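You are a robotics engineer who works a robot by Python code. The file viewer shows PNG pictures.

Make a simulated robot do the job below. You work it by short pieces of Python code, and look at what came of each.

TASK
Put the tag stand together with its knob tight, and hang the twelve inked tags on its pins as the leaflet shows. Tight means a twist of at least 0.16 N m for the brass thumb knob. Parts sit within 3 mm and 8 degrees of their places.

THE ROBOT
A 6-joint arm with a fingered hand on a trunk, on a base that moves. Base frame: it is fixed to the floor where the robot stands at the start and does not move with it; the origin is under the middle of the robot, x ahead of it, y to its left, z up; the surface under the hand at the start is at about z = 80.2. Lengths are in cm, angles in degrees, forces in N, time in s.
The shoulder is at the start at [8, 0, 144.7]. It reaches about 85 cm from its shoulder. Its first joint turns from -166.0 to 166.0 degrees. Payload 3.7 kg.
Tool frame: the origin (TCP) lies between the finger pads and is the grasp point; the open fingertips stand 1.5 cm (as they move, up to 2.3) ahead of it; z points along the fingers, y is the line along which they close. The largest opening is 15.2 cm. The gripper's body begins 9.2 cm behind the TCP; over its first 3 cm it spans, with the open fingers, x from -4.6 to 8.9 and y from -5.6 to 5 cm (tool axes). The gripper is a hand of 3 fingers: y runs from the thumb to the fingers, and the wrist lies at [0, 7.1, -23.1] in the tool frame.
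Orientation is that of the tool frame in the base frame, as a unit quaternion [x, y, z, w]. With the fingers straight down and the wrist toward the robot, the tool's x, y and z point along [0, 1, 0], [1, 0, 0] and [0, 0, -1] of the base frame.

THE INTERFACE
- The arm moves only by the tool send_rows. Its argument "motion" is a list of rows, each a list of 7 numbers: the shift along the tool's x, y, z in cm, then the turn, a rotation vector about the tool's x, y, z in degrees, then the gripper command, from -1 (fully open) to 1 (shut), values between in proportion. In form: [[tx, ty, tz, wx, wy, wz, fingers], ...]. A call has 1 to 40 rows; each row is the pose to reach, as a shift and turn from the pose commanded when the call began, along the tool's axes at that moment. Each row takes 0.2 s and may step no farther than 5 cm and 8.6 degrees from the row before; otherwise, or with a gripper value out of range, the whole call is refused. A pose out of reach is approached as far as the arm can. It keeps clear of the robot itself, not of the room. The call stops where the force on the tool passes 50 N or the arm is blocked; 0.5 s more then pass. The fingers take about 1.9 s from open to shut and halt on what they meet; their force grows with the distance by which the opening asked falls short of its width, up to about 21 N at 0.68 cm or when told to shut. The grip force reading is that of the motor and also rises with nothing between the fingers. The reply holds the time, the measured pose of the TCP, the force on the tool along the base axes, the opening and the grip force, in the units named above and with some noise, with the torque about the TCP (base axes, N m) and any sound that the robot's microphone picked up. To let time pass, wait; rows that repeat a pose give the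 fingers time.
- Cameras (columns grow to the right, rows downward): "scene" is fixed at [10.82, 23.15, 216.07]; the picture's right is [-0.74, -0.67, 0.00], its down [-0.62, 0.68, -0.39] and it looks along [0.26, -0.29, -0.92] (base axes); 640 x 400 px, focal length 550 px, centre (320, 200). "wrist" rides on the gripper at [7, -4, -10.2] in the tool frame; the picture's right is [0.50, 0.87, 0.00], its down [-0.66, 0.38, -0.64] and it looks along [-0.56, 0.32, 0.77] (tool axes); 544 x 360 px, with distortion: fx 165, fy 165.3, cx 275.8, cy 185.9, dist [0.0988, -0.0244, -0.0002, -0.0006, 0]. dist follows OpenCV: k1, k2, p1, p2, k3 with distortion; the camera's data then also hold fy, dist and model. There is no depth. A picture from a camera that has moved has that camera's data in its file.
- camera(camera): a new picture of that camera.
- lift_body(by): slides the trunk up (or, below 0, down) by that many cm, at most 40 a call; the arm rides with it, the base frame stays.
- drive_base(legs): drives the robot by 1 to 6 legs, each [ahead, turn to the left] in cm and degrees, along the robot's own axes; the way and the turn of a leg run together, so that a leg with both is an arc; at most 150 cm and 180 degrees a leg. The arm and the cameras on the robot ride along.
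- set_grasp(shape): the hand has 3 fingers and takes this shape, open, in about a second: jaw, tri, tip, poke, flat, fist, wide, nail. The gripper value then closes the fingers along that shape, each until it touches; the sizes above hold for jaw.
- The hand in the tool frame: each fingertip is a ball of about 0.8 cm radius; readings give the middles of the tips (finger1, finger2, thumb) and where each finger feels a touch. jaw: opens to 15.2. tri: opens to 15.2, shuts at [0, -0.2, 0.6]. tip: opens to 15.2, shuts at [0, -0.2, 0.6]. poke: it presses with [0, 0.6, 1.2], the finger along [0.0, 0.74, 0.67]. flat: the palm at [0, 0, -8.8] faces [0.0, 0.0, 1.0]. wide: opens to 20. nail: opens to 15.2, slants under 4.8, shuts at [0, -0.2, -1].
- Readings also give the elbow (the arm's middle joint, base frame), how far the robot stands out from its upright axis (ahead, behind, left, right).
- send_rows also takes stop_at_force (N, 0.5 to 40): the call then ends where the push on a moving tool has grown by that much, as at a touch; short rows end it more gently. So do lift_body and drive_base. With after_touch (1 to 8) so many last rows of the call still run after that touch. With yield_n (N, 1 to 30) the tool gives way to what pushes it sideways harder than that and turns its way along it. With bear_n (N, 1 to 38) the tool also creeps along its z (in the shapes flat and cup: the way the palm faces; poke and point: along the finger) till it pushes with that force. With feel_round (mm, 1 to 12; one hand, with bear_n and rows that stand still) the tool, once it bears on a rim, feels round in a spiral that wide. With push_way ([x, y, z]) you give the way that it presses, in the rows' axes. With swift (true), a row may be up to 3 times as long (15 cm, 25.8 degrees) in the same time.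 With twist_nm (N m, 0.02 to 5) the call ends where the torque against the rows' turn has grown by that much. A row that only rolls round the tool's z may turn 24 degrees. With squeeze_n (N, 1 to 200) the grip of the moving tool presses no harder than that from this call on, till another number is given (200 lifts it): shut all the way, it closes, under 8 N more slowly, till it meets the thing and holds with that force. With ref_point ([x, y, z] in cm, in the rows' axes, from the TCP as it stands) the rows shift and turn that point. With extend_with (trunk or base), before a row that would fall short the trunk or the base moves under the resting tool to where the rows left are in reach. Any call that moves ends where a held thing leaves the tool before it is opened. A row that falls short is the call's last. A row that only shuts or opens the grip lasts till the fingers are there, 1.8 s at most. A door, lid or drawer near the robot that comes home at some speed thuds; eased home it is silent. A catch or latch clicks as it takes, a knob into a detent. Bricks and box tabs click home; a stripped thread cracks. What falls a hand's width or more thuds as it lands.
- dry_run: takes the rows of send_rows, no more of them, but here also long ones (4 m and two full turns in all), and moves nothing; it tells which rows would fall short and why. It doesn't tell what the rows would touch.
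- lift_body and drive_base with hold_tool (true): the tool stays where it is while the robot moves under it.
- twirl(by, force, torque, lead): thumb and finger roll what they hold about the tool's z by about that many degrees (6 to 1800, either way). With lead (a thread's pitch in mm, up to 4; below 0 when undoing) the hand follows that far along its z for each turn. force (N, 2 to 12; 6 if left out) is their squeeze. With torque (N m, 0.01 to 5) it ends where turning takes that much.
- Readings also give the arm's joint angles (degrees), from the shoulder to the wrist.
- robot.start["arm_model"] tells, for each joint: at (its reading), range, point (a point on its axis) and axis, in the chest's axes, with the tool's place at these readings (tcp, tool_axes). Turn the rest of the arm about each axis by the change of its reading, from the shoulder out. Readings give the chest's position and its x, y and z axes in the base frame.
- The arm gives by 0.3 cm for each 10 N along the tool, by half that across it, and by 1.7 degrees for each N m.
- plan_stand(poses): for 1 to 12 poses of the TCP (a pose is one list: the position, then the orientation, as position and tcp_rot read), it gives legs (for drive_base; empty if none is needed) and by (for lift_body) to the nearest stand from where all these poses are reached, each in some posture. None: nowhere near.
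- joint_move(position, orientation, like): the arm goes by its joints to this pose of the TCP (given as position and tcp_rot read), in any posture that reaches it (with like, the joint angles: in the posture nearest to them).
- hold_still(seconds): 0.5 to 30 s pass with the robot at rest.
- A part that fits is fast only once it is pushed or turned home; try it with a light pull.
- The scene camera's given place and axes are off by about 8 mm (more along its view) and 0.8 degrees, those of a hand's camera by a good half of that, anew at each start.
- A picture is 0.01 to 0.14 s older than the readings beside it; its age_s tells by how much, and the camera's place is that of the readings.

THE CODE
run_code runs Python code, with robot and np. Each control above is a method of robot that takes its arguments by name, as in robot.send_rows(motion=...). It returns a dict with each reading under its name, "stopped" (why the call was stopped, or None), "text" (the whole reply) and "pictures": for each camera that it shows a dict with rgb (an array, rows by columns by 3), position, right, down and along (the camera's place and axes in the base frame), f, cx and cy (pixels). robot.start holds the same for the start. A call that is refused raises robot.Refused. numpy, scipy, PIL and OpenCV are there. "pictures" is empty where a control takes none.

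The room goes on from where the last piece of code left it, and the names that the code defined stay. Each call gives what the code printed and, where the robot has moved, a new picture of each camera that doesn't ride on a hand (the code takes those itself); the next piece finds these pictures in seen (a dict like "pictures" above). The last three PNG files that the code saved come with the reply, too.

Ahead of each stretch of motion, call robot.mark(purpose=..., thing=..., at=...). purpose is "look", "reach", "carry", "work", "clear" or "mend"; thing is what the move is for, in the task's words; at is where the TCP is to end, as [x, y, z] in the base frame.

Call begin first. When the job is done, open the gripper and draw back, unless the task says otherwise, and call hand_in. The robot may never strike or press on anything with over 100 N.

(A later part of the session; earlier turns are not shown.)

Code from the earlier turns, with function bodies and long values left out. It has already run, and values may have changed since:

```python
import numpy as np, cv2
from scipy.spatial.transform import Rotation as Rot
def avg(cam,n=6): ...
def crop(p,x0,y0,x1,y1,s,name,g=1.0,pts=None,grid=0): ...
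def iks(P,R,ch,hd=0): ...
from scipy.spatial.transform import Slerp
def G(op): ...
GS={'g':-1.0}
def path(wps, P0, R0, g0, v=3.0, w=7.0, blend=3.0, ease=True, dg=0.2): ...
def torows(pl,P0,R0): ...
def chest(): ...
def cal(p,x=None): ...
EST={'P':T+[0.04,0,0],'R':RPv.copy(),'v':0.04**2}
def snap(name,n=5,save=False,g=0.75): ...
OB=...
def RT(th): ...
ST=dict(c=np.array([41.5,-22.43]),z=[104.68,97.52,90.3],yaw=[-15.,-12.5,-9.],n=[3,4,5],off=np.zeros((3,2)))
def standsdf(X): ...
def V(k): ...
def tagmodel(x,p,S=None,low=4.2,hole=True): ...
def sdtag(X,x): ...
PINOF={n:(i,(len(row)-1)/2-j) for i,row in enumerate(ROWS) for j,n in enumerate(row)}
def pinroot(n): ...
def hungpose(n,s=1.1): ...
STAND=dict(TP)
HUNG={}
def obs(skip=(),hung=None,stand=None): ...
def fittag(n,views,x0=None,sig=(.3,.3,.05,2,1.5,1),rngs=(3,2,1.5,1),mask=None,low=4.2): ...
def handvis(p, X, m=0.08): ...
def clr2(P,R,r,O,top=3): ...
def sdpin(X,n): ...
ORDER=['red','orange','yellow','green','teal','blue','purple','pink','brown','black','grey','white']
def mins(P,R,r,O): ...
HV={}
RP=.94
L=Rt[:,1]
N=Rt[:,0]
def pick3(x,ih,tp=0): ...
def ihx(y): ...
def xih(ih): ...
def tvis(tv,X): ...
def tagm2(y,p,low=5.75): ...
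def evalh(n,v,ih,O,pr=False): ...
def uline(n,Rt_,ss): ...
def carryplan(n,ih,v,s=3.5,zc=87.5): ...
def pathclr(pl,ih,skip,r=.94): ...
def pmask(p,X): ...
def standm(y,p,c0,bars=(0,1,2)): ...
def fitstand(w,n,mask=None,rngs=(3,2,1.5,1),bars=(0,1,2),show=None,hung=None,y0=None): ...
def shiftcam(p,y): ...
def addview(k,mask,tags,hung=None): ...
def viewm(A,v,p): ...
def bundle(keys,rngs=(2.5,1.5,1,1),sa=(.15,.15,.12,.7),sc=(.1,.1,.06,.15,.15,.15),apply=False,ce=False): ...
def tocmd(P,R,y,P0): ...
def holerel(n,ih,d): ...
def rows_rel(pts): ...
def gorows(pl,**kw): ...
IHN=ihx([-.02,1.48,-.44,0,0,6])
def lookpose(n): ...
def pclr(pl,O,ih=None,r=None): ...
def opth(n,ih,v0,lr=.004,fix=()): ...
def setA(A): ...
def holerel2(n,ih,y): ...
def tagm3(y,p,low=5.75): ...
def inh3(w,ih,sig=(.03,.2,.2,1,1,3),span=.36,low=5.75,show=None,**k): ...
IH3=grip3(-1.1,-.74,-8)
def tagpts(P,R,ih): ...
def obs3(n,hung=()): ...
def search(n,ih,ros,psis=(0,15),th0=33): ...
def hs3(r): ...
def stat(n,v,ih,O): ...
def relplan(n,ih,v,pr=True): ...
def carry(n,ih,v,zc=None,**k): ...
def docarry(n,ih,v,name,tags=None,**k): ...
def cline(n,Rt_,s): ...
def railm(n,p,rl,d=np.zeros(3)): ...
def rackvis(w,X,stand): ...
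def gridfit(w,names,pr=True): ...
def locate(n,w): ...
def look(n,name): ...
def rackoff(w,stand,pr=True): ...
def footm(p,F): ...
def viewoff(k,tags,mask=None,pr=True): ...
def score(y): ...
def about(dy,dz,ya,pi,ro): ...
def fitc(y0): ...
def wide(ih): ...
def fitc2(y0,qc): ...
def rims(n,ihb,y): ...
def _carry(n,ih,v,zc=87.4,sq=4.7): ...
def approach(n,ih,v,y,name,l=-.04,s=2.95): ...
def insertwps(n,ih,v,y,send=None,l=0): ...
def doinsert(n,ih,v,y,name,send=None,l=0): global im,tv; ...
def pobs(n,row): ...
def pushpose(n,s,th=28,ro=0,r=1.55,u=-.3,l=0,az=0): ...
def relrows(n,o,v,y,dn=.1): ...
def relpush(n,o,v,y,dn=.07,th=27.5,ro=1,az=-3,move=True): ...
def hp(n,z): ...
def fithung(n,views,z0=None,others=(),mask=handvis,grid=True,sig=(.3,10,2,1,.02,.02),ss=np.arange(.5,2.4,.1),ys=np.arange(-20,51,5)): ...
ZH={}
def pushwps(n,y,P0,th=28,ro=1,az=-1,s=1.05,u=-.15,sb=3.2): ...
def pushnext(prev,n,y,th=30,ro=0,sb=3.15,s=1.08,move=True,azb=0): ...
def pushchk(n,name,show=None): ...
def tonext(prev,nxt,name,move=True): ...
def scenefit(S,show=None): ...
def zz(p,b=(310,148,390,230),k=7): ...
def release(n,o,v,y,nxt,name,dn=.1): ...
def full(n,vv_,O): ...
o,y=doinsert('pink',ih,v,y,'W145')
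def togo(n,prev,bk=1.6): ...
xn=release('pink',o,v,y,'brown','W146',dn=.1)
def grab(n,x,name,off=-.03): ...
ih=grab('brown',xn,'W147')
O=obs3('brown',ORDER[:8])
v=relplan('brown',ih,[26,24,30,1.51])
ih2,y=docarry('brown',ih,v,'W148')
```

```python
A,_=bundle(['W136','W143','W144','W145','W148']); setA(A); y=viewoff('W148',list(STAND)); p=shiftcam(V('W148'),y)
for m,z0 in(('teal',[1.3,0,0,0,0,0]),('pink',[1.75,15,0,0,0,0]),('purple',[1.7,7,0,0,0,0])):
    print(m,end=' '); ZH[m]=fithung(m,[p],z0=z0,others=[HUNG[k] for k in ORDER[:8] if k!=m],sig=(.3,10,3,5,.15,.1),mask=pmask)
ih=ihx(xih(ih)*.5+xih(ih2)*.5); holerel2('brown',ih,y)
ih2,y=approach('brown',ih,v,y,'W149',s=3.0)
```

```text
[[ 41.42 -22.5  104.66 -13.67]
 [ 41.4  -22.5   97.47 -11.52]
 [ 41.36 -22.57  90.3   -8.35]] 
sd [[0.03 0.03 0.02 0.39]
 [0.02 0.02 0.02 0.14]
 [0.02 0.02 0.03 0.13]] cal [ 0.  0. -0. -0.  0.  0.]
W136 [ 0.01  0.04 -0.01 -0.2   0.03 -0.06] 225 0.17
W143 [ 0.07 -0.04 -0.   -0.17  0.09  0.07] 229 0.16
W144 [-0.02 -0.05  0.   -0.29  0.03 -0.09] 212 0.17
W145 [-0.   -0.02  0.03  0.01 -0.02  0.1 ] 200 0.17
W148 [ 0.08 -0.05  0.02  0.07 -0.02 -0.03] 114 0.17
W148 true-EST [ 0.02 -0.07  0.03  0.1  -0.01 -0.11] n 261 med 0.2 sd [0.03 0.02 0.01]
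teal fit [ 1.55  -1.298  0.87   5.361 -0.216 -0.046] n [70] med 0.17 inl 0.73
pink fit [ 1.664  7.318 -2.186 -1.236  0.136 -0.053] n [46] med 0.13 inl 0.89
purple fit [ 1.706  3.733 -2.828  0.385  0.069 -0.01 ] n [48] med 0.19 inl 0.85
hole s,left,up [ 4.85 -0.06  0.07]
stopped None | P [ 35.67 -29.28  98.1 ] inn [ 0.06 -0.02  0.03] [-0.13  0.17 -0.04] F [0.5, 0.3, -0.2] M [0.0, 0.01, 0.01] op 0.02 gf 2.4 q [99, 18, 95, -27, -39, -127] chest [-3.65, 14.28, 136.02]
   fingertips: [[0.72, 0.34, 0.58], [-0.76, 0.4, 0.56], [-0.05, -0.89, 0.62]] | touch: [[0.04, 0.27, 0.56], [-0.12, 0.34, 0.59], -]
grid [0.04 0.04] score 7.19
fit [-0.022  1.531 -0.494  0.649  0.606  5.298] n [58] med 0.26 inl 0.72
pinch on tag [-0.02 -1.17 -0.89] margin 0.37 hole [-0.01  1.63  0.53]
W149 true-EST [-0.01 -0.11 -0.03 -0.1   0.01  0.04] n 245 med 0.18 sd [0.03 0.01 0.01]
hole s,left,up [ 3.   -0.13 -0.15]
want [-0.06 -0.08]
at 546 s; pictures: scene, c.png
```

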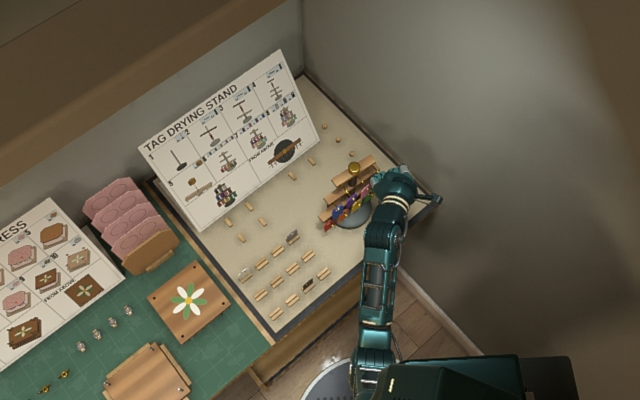

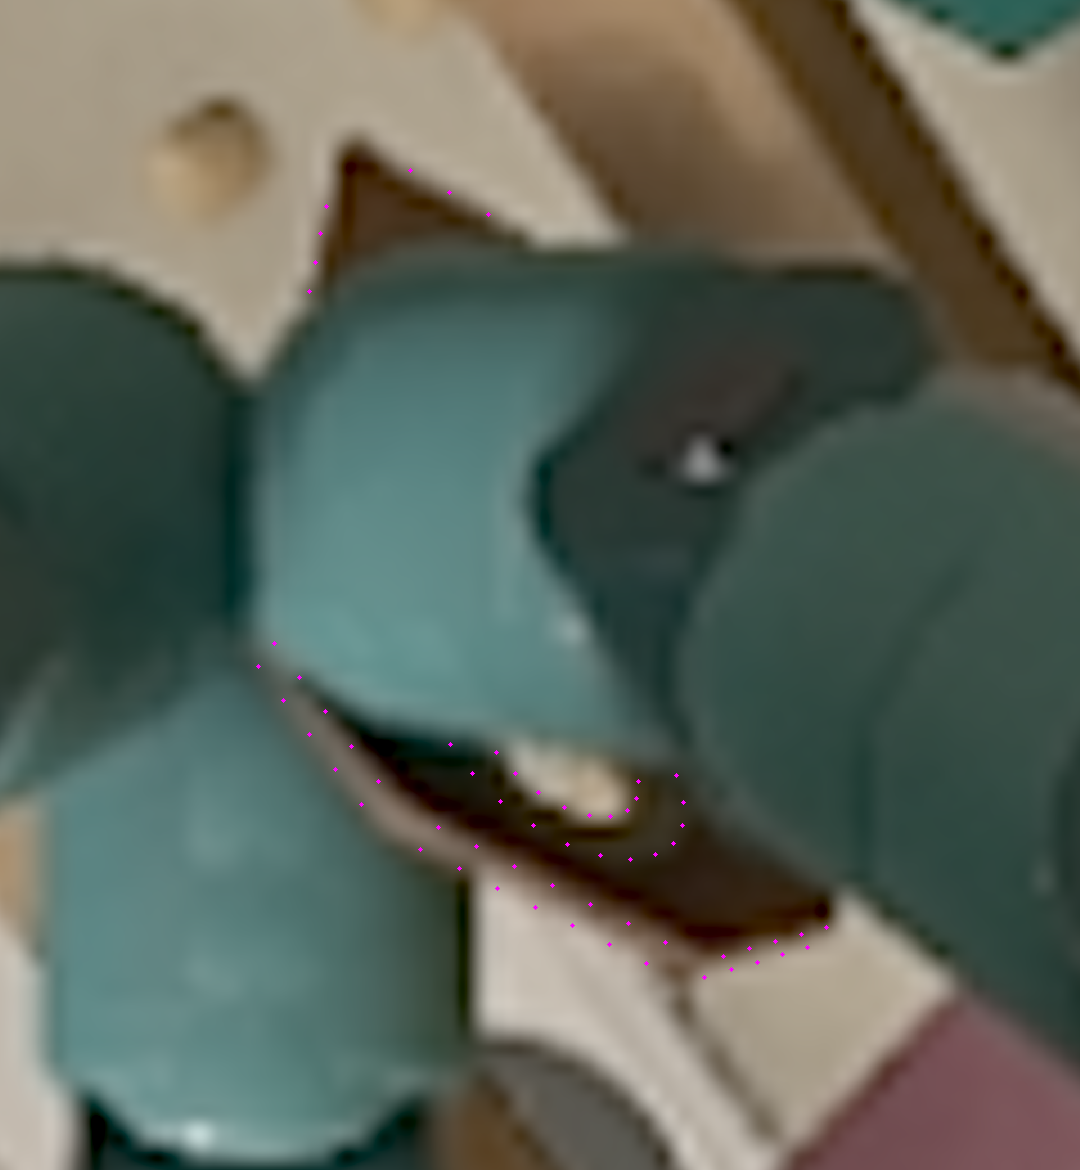

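```python
ih=ihx(xih(ih)*.5+xih(ih2)*.5)
o,y=doinsert('brown',ih,v,y,'W150')
c,h=chest()
def pobs2(n,s=1.1):
    O={'stand':standsdf,'wall':OB['wall']}
    for m in ORDER:
        if m!=n: O['p_'+m]=(lambda X,m=m:sdpin(X,m)); O[m]=(lambda X,x=hungpose(m,s):sdtag(X,x))
    return O
for n in['teal','green','yellow','red','brown','pink','blue','white']:
    for th in(46,52):
        P,R=pushpose(n,1.1,th,0,u=-.15,az=-1); P2,_=pushpose(n,3.2,th,0,u=-.15,az=-1)
        print(n,th,clr2(P,R,1.5,pobs2(n),2),[[[(int(q[4]),int(q[5]),int(q[6])) for q in iks(Px,R,c+[0,0,dz],h) if q[5]<0] for Px in(P2,)] for dz in(0,-6,-12,-18)])
```

```text
[[2.7, -0.06, -0.08], [2.2, -0.06, -0.08], [1.75, 0.03, 0.06], [1.51, 0.03, 0.06]] 0.16 0.12
stopped None | P [ 37.13 -29.41  98.31] inn [-0.06  0.04  0.02] [-0.16  0.07  0.08] F [-0.9, -0.6, -0.4] M [-0.02, 0.01, -0.02] op 0.02 gf 1.8 q [97, 20, 92, -29, -40, -125] chest [-3.66, 14.28, 136.02]
   fingertips: [[0.72, 0.34, 0.58], [-0.76, 0.4, 0.56], [-0.05, -0.89, 0.62]] | touch: [[0.14, 0.27, 0.63], [-0.12, 0.36, 0.62], -]
grid [0.   0.04] score 7.09
fit [-0.02   1.543 -0.478  0.483  0.95   4.522] n [55] med 0.23 inl 0.8
pinch on tag [-0.01 -1.17 -0.89] margin 0.37 hole [-0.    1.62  0.55]
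W150 true-EST [-0.02 -0.1   0.03 -0.07  0.04  0.01] n 281 med 0.21 sd [0.02 0.01 0.01]
hole s,left,up [1.54 0.03 0.11]
tilt 34 clear 0.07 at s,l,u [ 1.24 -0.08 -0.2 ] rim s 1.23..1.85 nearest rim l,u [0.24 0.35] normal [0.83 0.36 0.43]
hole s,left,up [1.54 0.04 0.13]
teal 46 [(0.22, 'brown/f2'), (0.65, 'green/f2')] [[[(53, -31, 162)]], [[]], [[(33, -49, -170)]], [[(29, -59, -163)]]]
teal 52 [(0.42, 'brown/f2'), (0.68, 'green/f2')] [[[(71, -29, 148)]], [[(52, -35, 171)]], [[]], [[(35, -53, -165)]]]
green 46 [(0.25, 'brown/thumb'), (0.44, 'pink/f2')] [[[]], [[]], [[(28, -51, -164)]], [[(24, -62, -158)]]]
green 52 [(0.45, 'brown/thumb'), (0.64, 'pink/f2')] [[[(61, -28, 159)]], [[]], [[(35, -45, -168)]], [[(30, -55, -160)]]]
yellow 46 [(0.48, 'pink/thumb'), (0.65, 'orange/f2')] [[[]], [[(28, -42, -166)]], [[(23, -53, -159)]], [[(20, -64, -154)]]]
yellow 52 [(0.68, 'orange/f2'), (0.68, 'pink/thumb')] [[[(53, -27, 168)]], [[]], [[(30, -46, -162)]], [[(25, -57, -155)]]]
red 46 [(0.7, 'orange/thumb'), (0.94, 'blue/thumb')] [[[(19, -29, -159)]], [[(13, -41, -152)]], [[(11, -54, -148)]], [[(9, -68, -145)]]]
red 52 [(0.73, 'orange/thumb'), (1.14, 'blue/thumb')] [[[(34, -22, -170)]], [[(22, -33, -157)]], [[(17, -46, -150)]], [[(14, -59, -145)]]]
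brown 46 [(0.4, 'white/f2'), (0.65, 'pink/f2')] [[[(29, -41, -168)]], [[(24, -52, -161)]], [[(21, -62, -155)]], [[(20, -72, -151)]]]
brown 52 [(0.6, 'white/f2'), (0.68, 'pink/f2')] [[[]], [[(31, -45, -164)]], [[(27, -55, -156)]], [[(24, -65, -151)]]]
pink 46 [(0.45, 'white/thumb'), (0.55, 'grey/f2')] [[[(23, -42, -161)]], [[(19, -54, -156)]], [[(17, -65, -151)]], [[(16, -76, -148)]]]
pink 52 [(0.65, 'white/thumb'), (0.68, 'purple/f2')] [[[(32, -36, -167)]], [[(25, -46, -158)]], [[(22, -57, -152)]], [[(19, -69, -147)]]]
blue 46 [(0.7, 'purple/thumb'), (0.76, 'black/thumb')] [[[(8, -43, -147)]], [[(7, -56, -145)]], [[(6, -69, -143)]], [[(6, -83, -141)]]]
blue 52 [(0.73, 'purple/thumb'), (0.96, 'black/thumb')] [[[(15, -34, -150)]], [[(12, -47, -145)]], [[(10, -61, -142)]], [[(9, -74, -140)]]]
white 46 [(0.65, 'grey/f2'), (1.14, 'p_grey/f2')] [[[(17, -55, -154)]], [[(15, -66, -150)]], [[(15, -76, -147)]], [[(14, -86, -144)]]]
white 52 [(0.68, 'grey/f2'), (1.14, 'p_grey/f2')] [[[(23, -47, -156)]], [[(20, -58, -150)]], [[(18, -69, -146)]], [[(17, -79, -142)]]]
at 548 s; pictures: scene, W150.png, c.png
```

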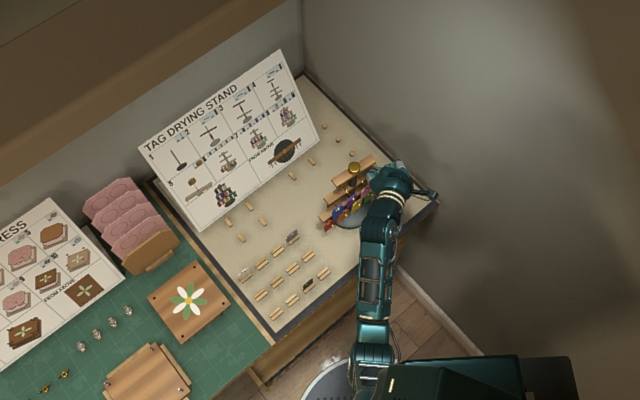

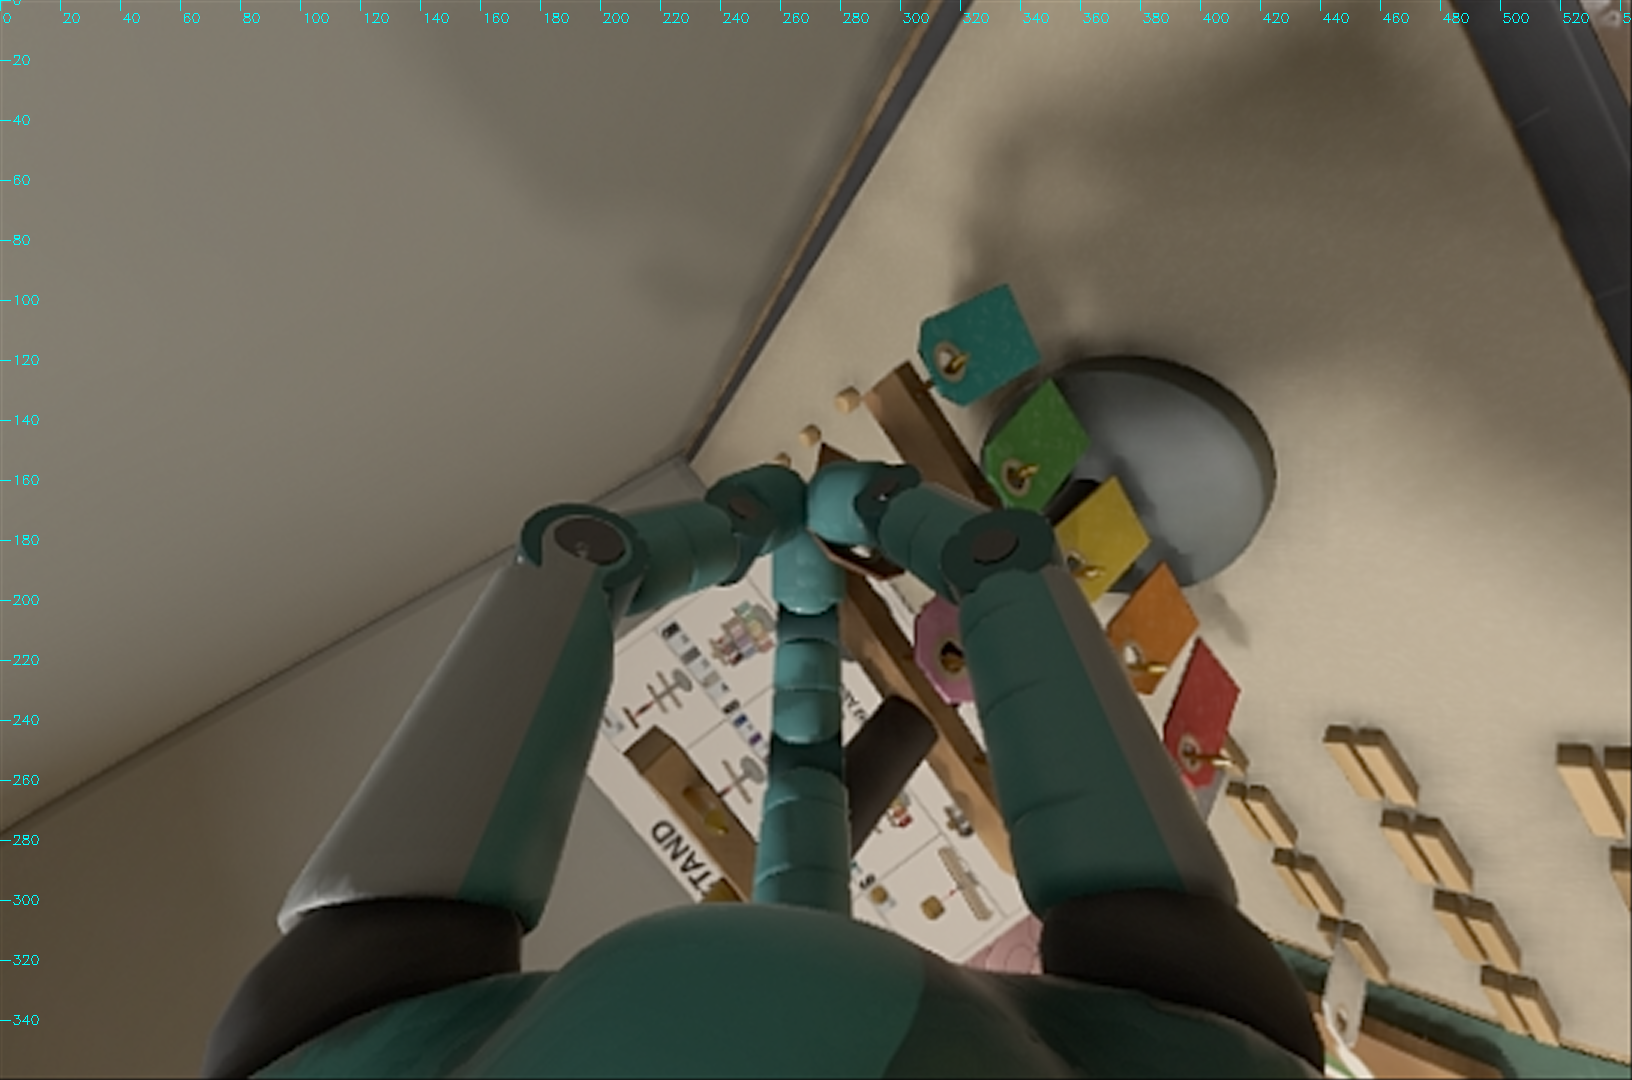

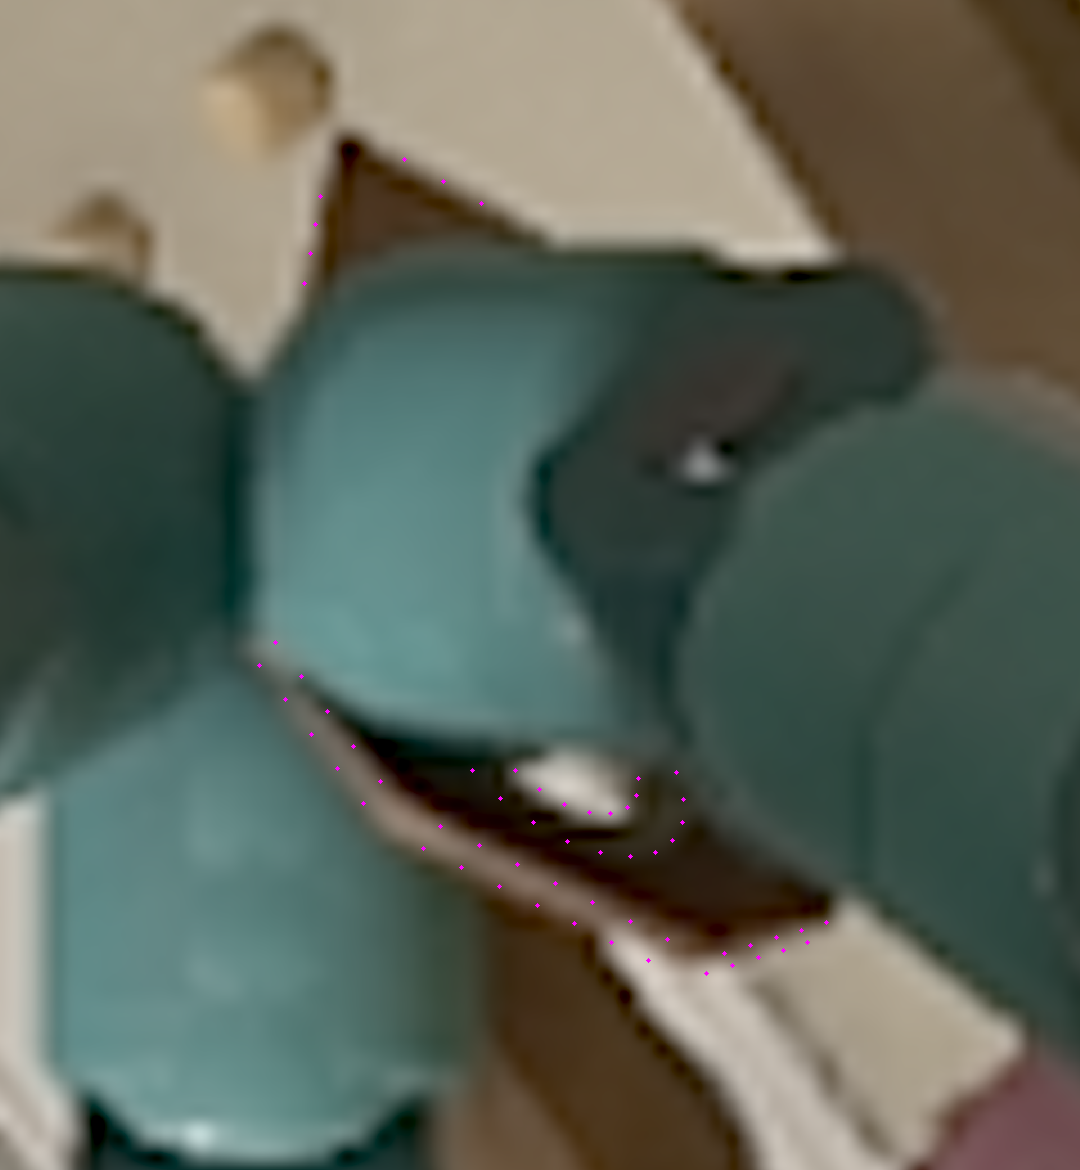

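```python
def relrows(n,o,v,y,dn=.1):
    Rb=pinroot(n)[1]; P0=EST['P'].copy(); R0=EST['R'].copy(); e=np.array([0,-o[1],.04-o[2]]); d1=v[4:7]; d2=v[7:10]
    ds=[e+[0,0,-dn],e+[-.06,0,-dn*.7],e+d1*[.7,.7,.5],e+d1+d2*.15,e+d1+d2*.6,e+d1+d2]; gs=[GS['g'],G(.6)]+[G(1.05)]*4
    pl=[(P0+Rb@d,R0,g) for d,g in zip(ds,gs)]
    O=obs3(n,[m for m in HUNG]); O.pop('wall'); K=list(O)
    print('release',[ '%s %.2f'%(K[m.argmin()],m.min()) for m in[mins(P+y[:3],R,[RP,RP,.86] if g>G(.5) else [1.1]*3 if g>G(.7) else [1.32]*3,O) for P,R,g in pl]])
    return pl
def release1(n,o,v,y,nxt,name,dn=.1):
    global P2
    P0=EST['P'].copy(); R0=EST['R'].copy(); pl=relrows(n,o,v,y,dn)
    HUNG[n]=hungpose(n,1.8); HUNG[n][3]+=v[1]
    Pe=pl[-1][0]; E0=EST['P']; EST['P']=Pe
    wps,vv=togo(nxt,n); EST['P']=E0
    p2=path(wps,Pe,R0,G(1.05),vv,7,2,True,.2); m=pclr([(P+y[:3],R,g) for P,R,g in p2],obs())
    t=robot.dry_run(motion=torows(pl+p2,P0,R0))['text']
    if m<.15 or 'every row is in reach' not in t: print('NOT MOVED',t); HUNG.pop(n); return
    robot.mark(purpose='clear',thing=n+' tag',at=[float(t) for t in p2[3][0]])
    r=gorows(pl+p2[:4]); P2=p2[4:]
    w=snap(name,2); y=viewoff(name,list(STAND),handvis); p=shiftcam(V(name),y)
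    z=fithung(n,[p],others=[HUNG[k] for k in HUNG if k!=n],sig=(.3,10,8,8,.15,.1),ss=np.arange(1.3,2.5,.1))
    crop(p,225,125,345,245,9,'c.png',g=.6,pts=np.vstack([tagmodel(hp(n,z),p,low=5.75)[0],[pinroot(n)[0]-pinroot(n)[1][:,0]*s for s in(0,1,1.95,2.5)]])); return z
def release2(nxt,name):
    robot.mark(purpose='reach',thing=nxt+' tag',at=[float(t) for t in pick3(STAND[nxt],IH3)[0]])
    r=gorows(P2); xn=look(nxt,name); S=cal(avg('scene',2)); crop(S,305,150,395,245,12,'s.png',g=.7); return xn
z=release1('brown',o,v,y,'black','W151',dn=.1)
```

```text
release ['stand 0.11', 'stand 0.01', 'stand 0.17', 'own 0.43', 'stand 0.33', 'stand 0.23']
hand 0.47:pins/f2 0.57:pins/f2 0.70:pins/f2 1.29:pins/f2 1.59:pins/f2 1.53:pink/f2 1.38:purple/f2 1.24:pins/f2 1.96:blue/f2 3.69:pins/thumb 5.20:blue/thumb 4.53:black/f1 2.68:black/f1 1.74:black/f1 1.11:black/f1 0.91:black/f1
ik ok True q5 [-41, -41, -46, -58, -71, -85, -99, -99] q3 [94, 97, 102, 108, 111, 110, 106, 103]
stopped None | P [ 33.94 -28.56  99.45] inn [-0.02 -0.04 -0.03] [0.05 0.14 0.13] F [0.0, -0.3, 0.5] M [-0.04, 0.04, 0.03] op 1.1 gf 0.1 q [100, 16, 100, -22, -43, -132] chest [-3.69, 14.3, 136.02]
   fingertips: [[1.19, 0.64, 0.61], [-1.18, 0.74, 0.62], [-0.01, -1.41, 0.6]]
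W151 true-EST [ 0.04 -0.12  0.02  0.03  0.1   0.09] n 377 med 0.2 sd [0.03 0.01 0.01]
fit [ 1.804  6.841 -6.153 -3.636  0.115 -0.051] n [26] med 0.19 inl 0.85
at 550 s; pictures: scene, c.png
```

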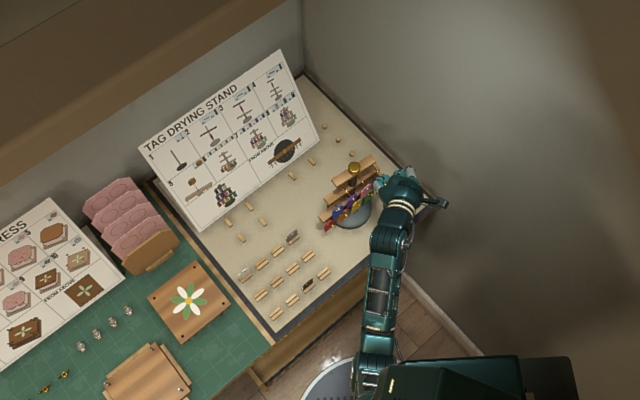

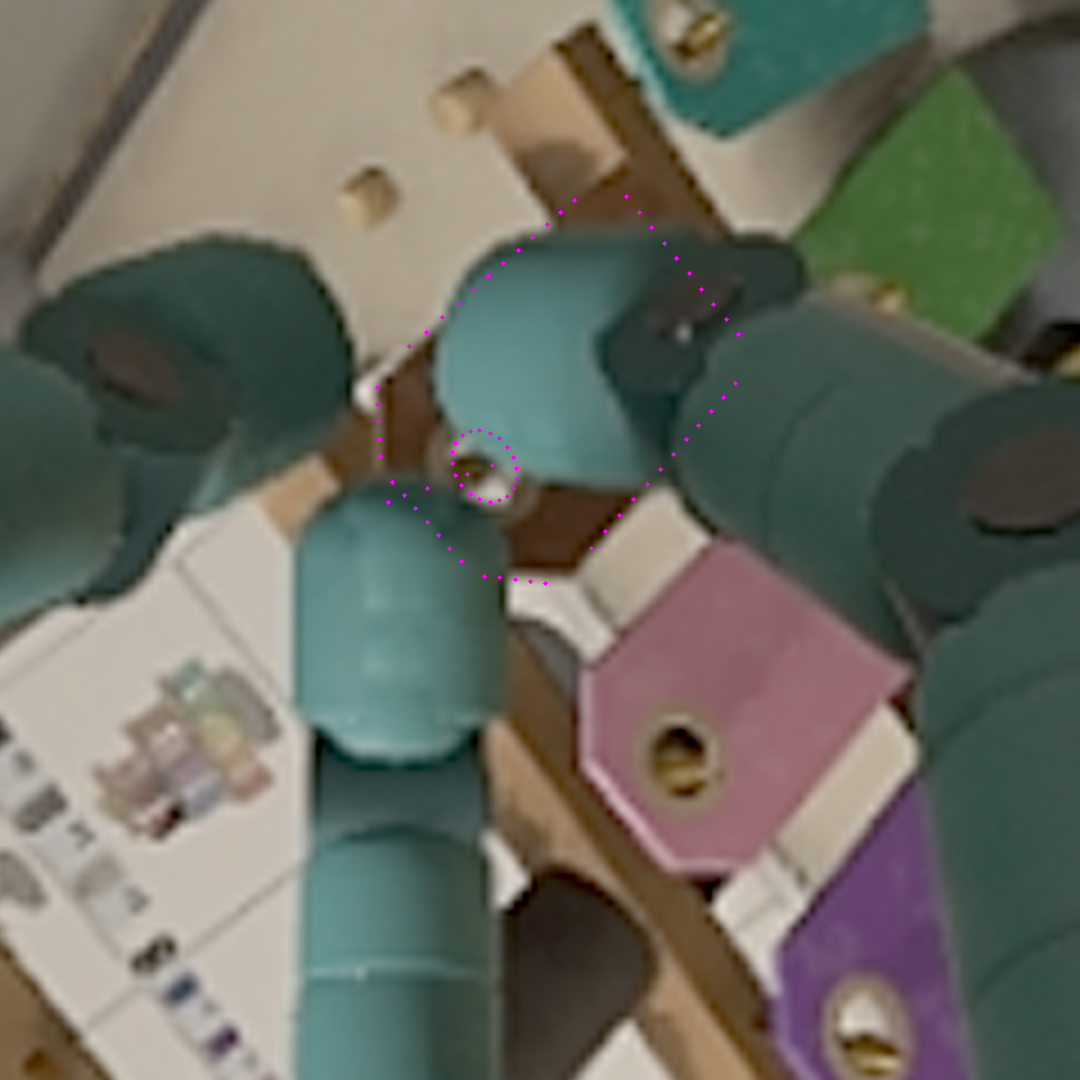

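```python
HUNG['brown']=hp('brown',[1.8,7,0,0,0,0])
for m in('pink','purple'): HUNG[m]=hp(m,[1.7,6,0,0,0,0])
xn=release2('black','W152')
ih=grab('black',xn,'W153')
if ih is not None: SG=search('black',ih,(0,12,20,30),(0,12),16)
```

```text
stopped None | P [34.84 -0.4  88.68] inn [-0.02 -0.01 -0.01] [ 0.02 -0.26  0.21] F [-0.2, 0.3, 0.1] M [0.0, 0.05, 0.0] op 1.48 gf 0.1 q [61, 11, 103, -48, -99, -113] chest [-3.67, 14.29, 136.02]
   fingertips: [[1.33, 0.72, 0.55], [-1.36, 0.78, 0.59], [-0.01, -1.58, 0.59]]
rack true-EST [ 0.05 -0.01  0.01  0.02 -0.07  0.07] n 190 med 0.24
by rack [34.96  0.71 86.84]
fit [34.973  0.735 86.838 -7.642 -0.026 -0.084] n [17] med 0.05 inl 1.0
room [(0.42, 'black/f1'), (2.83, 'rails/f1'), (4.06, 'table/f1')] [(4.1, 'table/f1'), (8.73, 'red/thumb'), (8.92, 'pins/thumb')]
stopped None | P [34.76 -0.81 86.74] inn [ 0.01 -0.02  0.12] [ 0.12  0.27 -0.03] F [0.3, 0.8, 1.4] M [0.03, -0.04, 0.01] op 1.31 gf 0.0 q [62, 10, 100, -47, -96, -110] chest [-3.64, 14.27, 136.02]
   fingertips: [[1.11, 0.6, 0.61], [-1.03, 0.7, 0.43], [-0.02, -1.27, 0.61]]
rack true-EST [-0.06 -0.06  0.03  0.06 -0.05  0.02] n 146 med 0.16
fit [35.074  0.769 86.816 -7.714 -0.086 -0.145] n [26] med 0.08 inl 1.0
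pick - here [ 0.09  0.06 -0.08]
stopped None | P [34.82 -0.78 86.64] inn [-0.09 -0.04 -0.06] [ 0.05  0.24 -0.05] F [0.2, -1.0, 0.9] M [-0.01, -0.01, 0.0] op 0.52 gf 0.1 q [62, 10, 99, -47, -96, -110] chest [-3.66, 14.28, 136.02]
   mean force: [-0.26, 0.02, 0.21] | fingertips: [[0.75, 0.46, 0.48], [-0.75, 0.55, 0.6], [-0.01, -0.88, 0.59]] | touch: [[0.07, 0.25, 0.45], [-0.07, 0.39, 0.62], -]
stopped None | P [34.81 -0.79 86.63] inn [-0.05 -0.02 -0.02] [ 0.03  0.15 -0.03] F [-0.4, 0.0, 0.4] M [0.03, -0.01, 0.03] op 0.0 gf 1.5 q [62, 10, 100, -47, -96, -110] chest [-3.66, 14.29, 136.02]
   mean force: [0.07, -0.04, 0.6] | fingertips: [[0.67, 0.42, 0.71], [-0.81, 0.42, 0.72], [0.0, -0.76, 0.65]] | touch: [[0.07, 0.49, 0.74], [-0.11, 0.51, 0.71], [0.0, -0.06, 0.59]]
grid [0.08 0.04] score 5.8
fit [-0.021  1.513 -0.371 -0.261 -0.397  6.199] n [45] med 0.1 inl 0.82
pinch on tag [-0.02 -1.15 -0.75] margin 0.28 hole [-0.03  1.62  0.65]
black [26.56  3.01  0.    1.57] tilt 27 [('head', 0.12), ('own', 0.13), ('stand', 0.14), ('hole', 0.19), ('p_grey', 0.55)] [[88, 30, 107, -26, -90, -123]]
black [21.1   6.65 12.    1.58] tilt 22 [('head', 0.15), ('own', 0.15), ('stand', 0.16), ('hole', 0.21), ('p_grey', 1.15)] [[82, 28, 107, -40, -86, -125]]
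black [18.23  9.21 20.    1.58] tilt 20 [('head', 0.16), ('own', 0.16), ('stand', 0.17), ('hole', 0.22), ('T_stand', 0.87)] [[78, 26, 107, -49, -82, -124]]
black [15.44 13.48 30.    1.56] tilt 20 [('head', 0.18), ('own', 0.18), ('stand', 0.19), ('hole', 0.22), ('T_stand', 0.4)] [[74, 22, 107, -58, -75, -122]]
at 557 s; pictures: scene, W152.png, s.png, c.png
```

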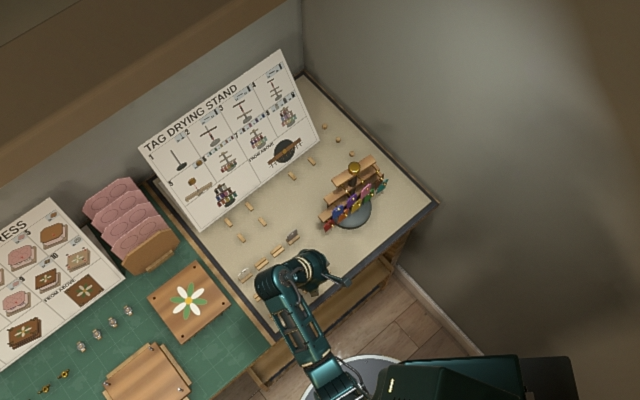

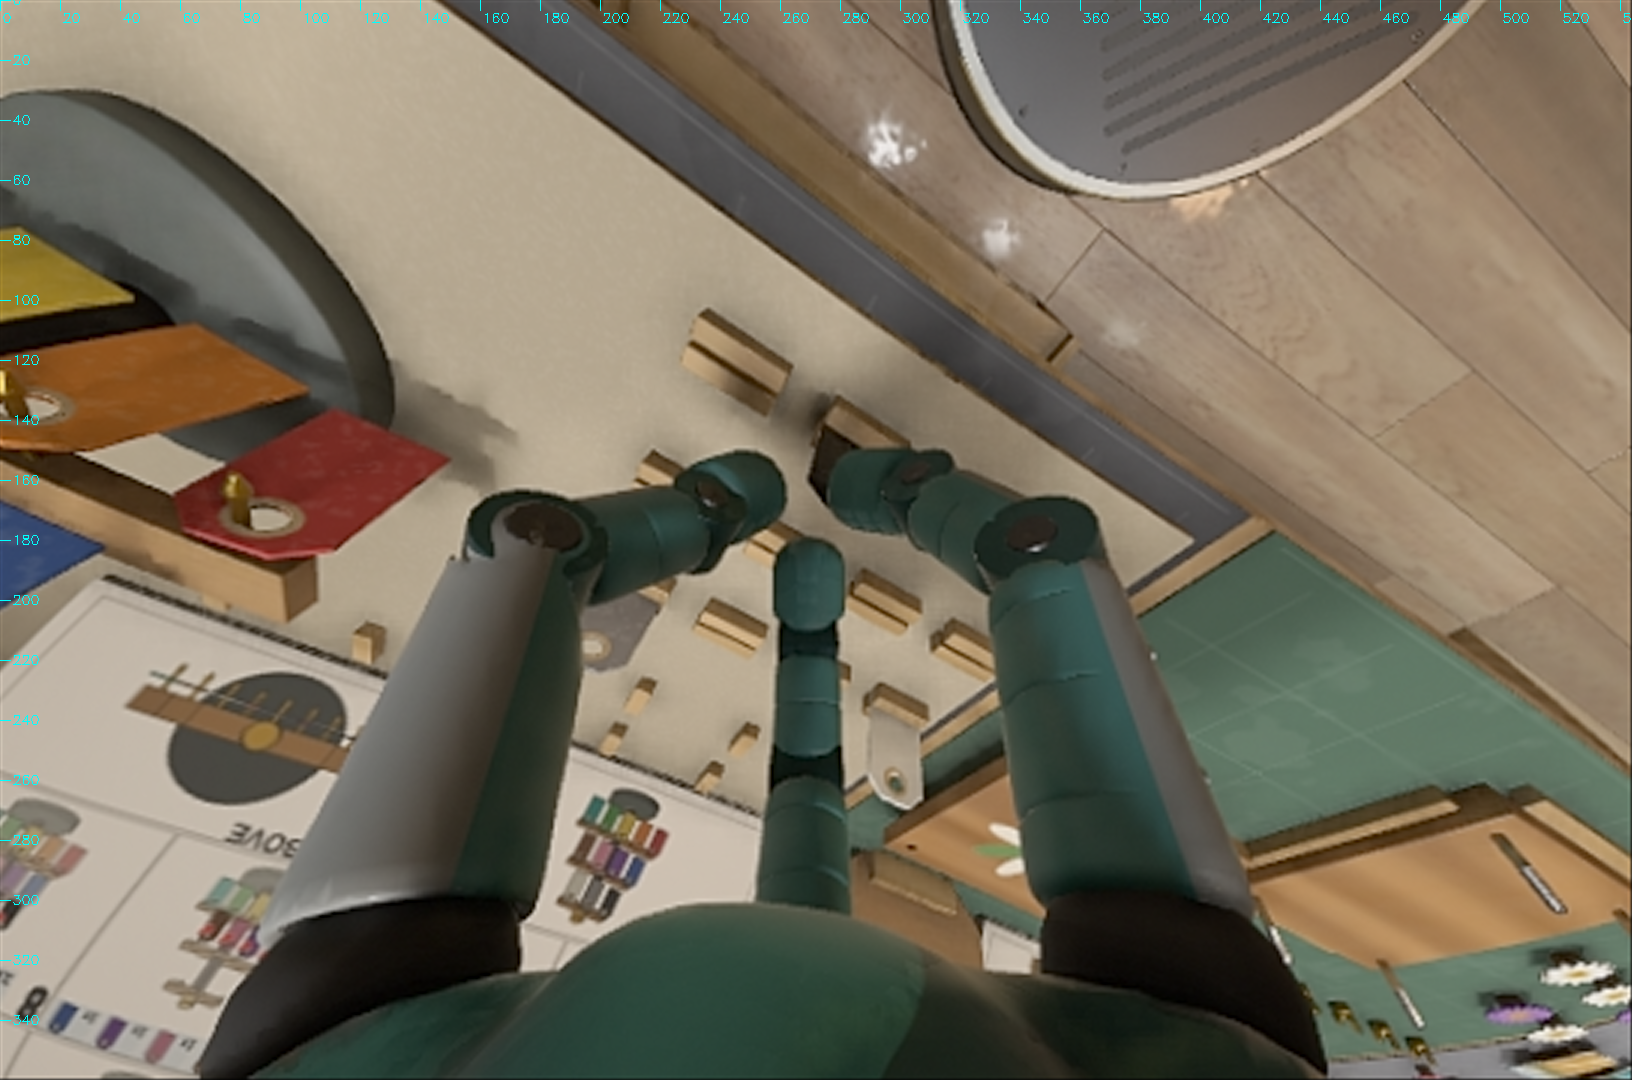

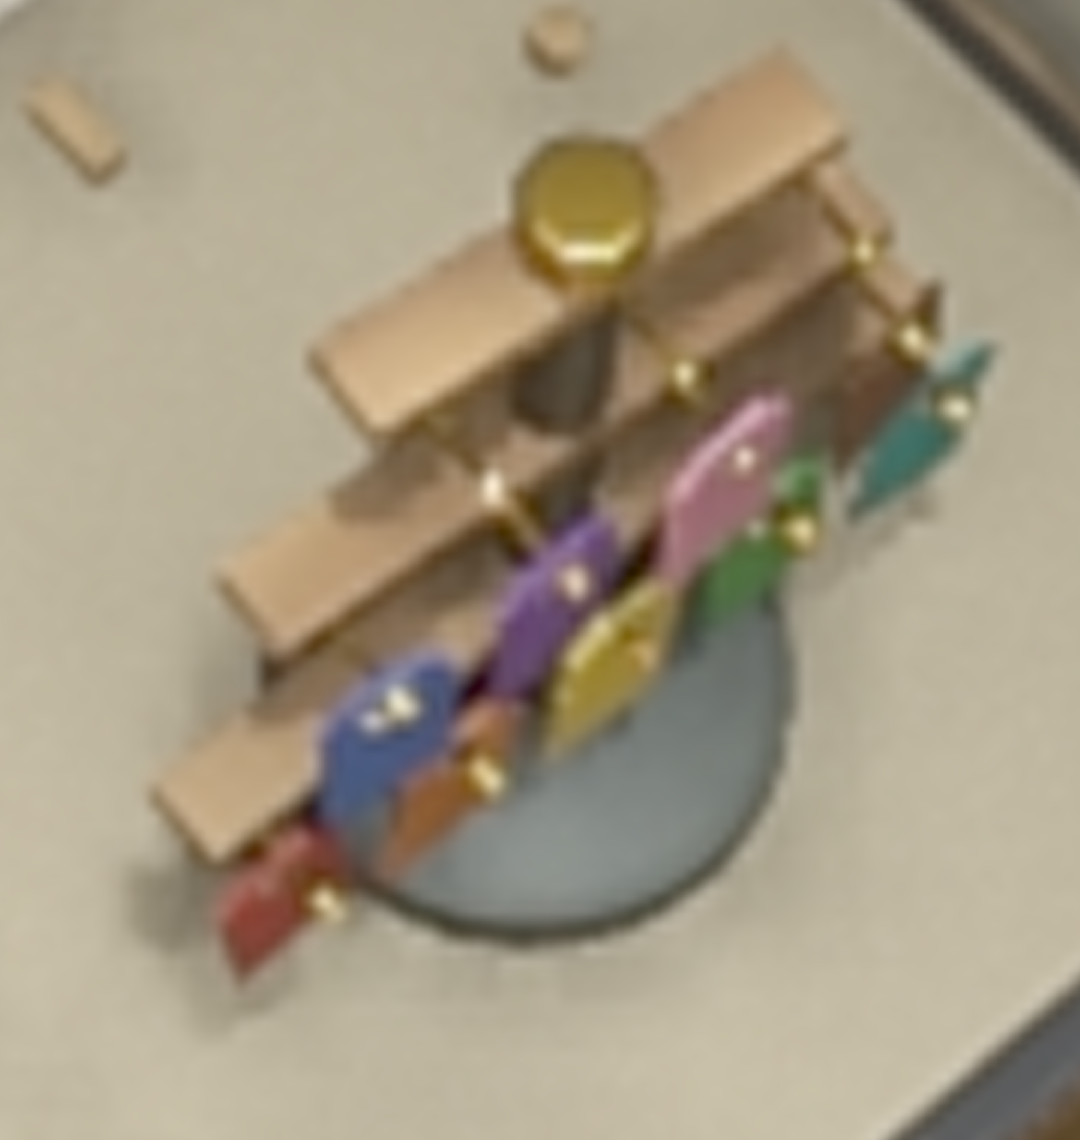

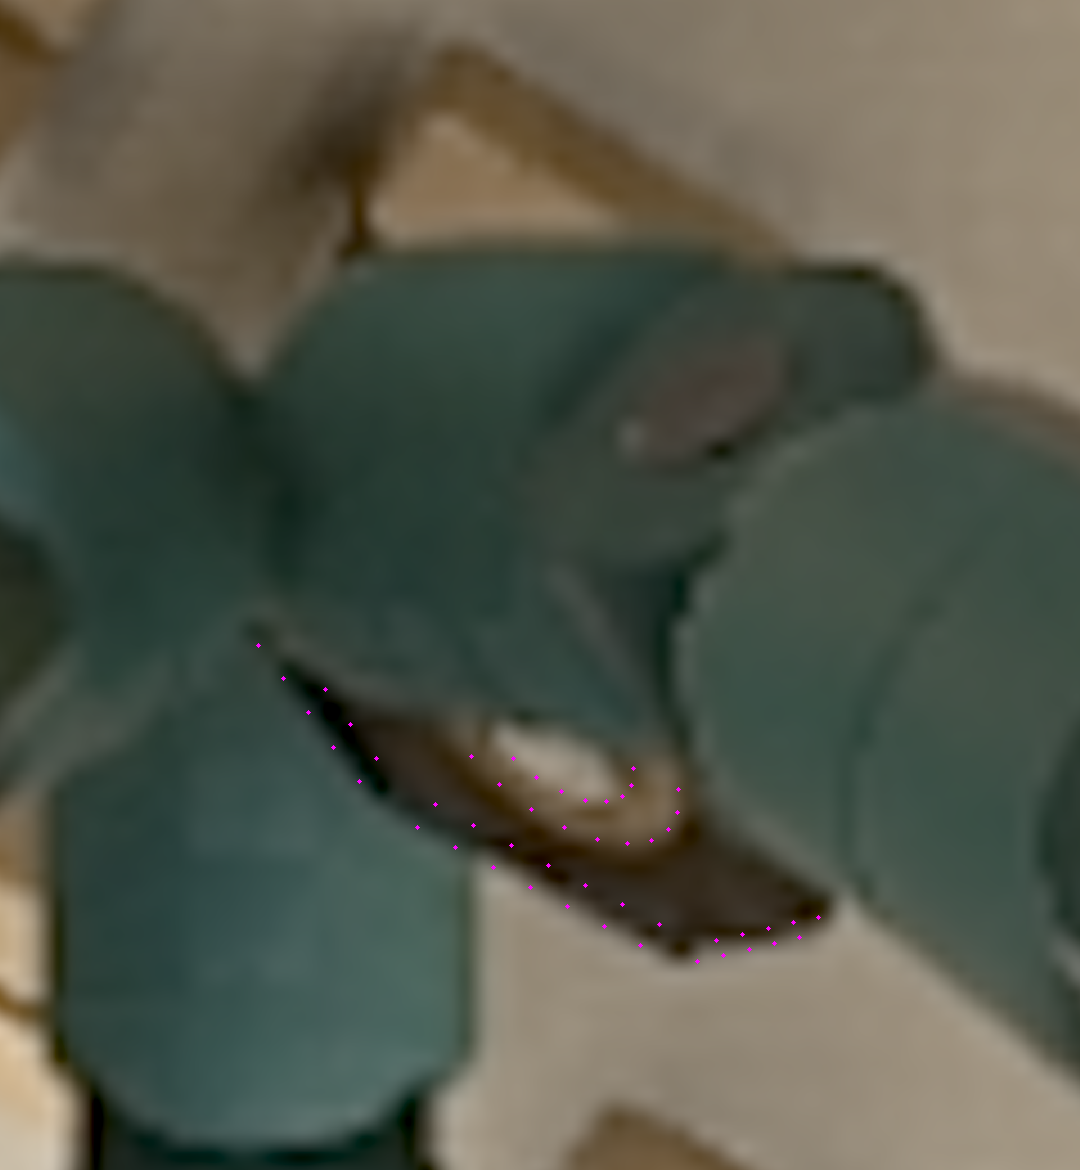

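```python
v=relplan('black',ih,[17.5,10,22,1.57]); HV['black']=v
ih2,y=docarry('black',ih,v,'W154')
```

```text
d1 [-0.3  -0.15  0.53] d2 [-0.06 -0.15  0.76] ['stand 0.43', 'stand 0.75', 'stand 1.09', 'own 1.38'] [0.55 0.56 0.45 0.69]
hand 3.07:rails/f1 3.81:rails/f1 5.30:rails/f1 7.44:rails/f1 9.89:blue/thumb 9.19:blue/thumb 7.96:blue/thumb 6.81:pins/thumb 5.19:pins/thumb 3.48:pins/f2 2.48:pins/f2 1.70:pins/f2 1.14:pins/f2 0.95:pins/f2
tag -0.61:rails -0.36:rails 1.13:rails 3.24:rails 5.66:rails 8.18:rails 8.09:pins 5.70:blue 4.38:pins 3.94:pins 3.57:blue 2.98:pins 2.30:pins 2.05:pins
ik ok True q5 [-95, -98, -102, -98, -92, -83, -81] q3 [99, 103, 112, 118, 120, 118, 114]
stopped None | P [ 36.39 -17.82 105.54] inn [0.07 0.16 0.03] [-0.09 -0.35  0.11] F [-0.4, 0.5, 0.8] M [0.0, 0.01, 0.02] op 0.0 gf 1.7 q [78, 21, 114, -49, -82, -127] chest [-3.65, 14.27, 136.02]
   fingertips: [[0.67, 0.42, 0.71], [-0.81, 0.42, 0.72], [0.0, -0.76, 0.65]] | touch: [[0.11, 0.43, 0.71], [-0.1, 0.36, 0.69], [-0.06, -0.19, 0.7]]
grid [0. 0.] score 6.28
fit [-0.021  1.477 -0.334 -0.122  0.158  7.718] n [46] med 0.19 inl 0.74
pinch on tag [-0.02 -1.13 -0.69] margin 0.25 hole [-0.02  1.62  0.69]
W154 true-EST [ 0.04 -0.03  0.02 -0.   -0.01  0.04] n 566 med 0.23 sd [0.03 0.03 0.01]
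hole s,left,up [4.62 0.1  0.07]
at 560 s; pictures: scene, W154.png, c.png
```

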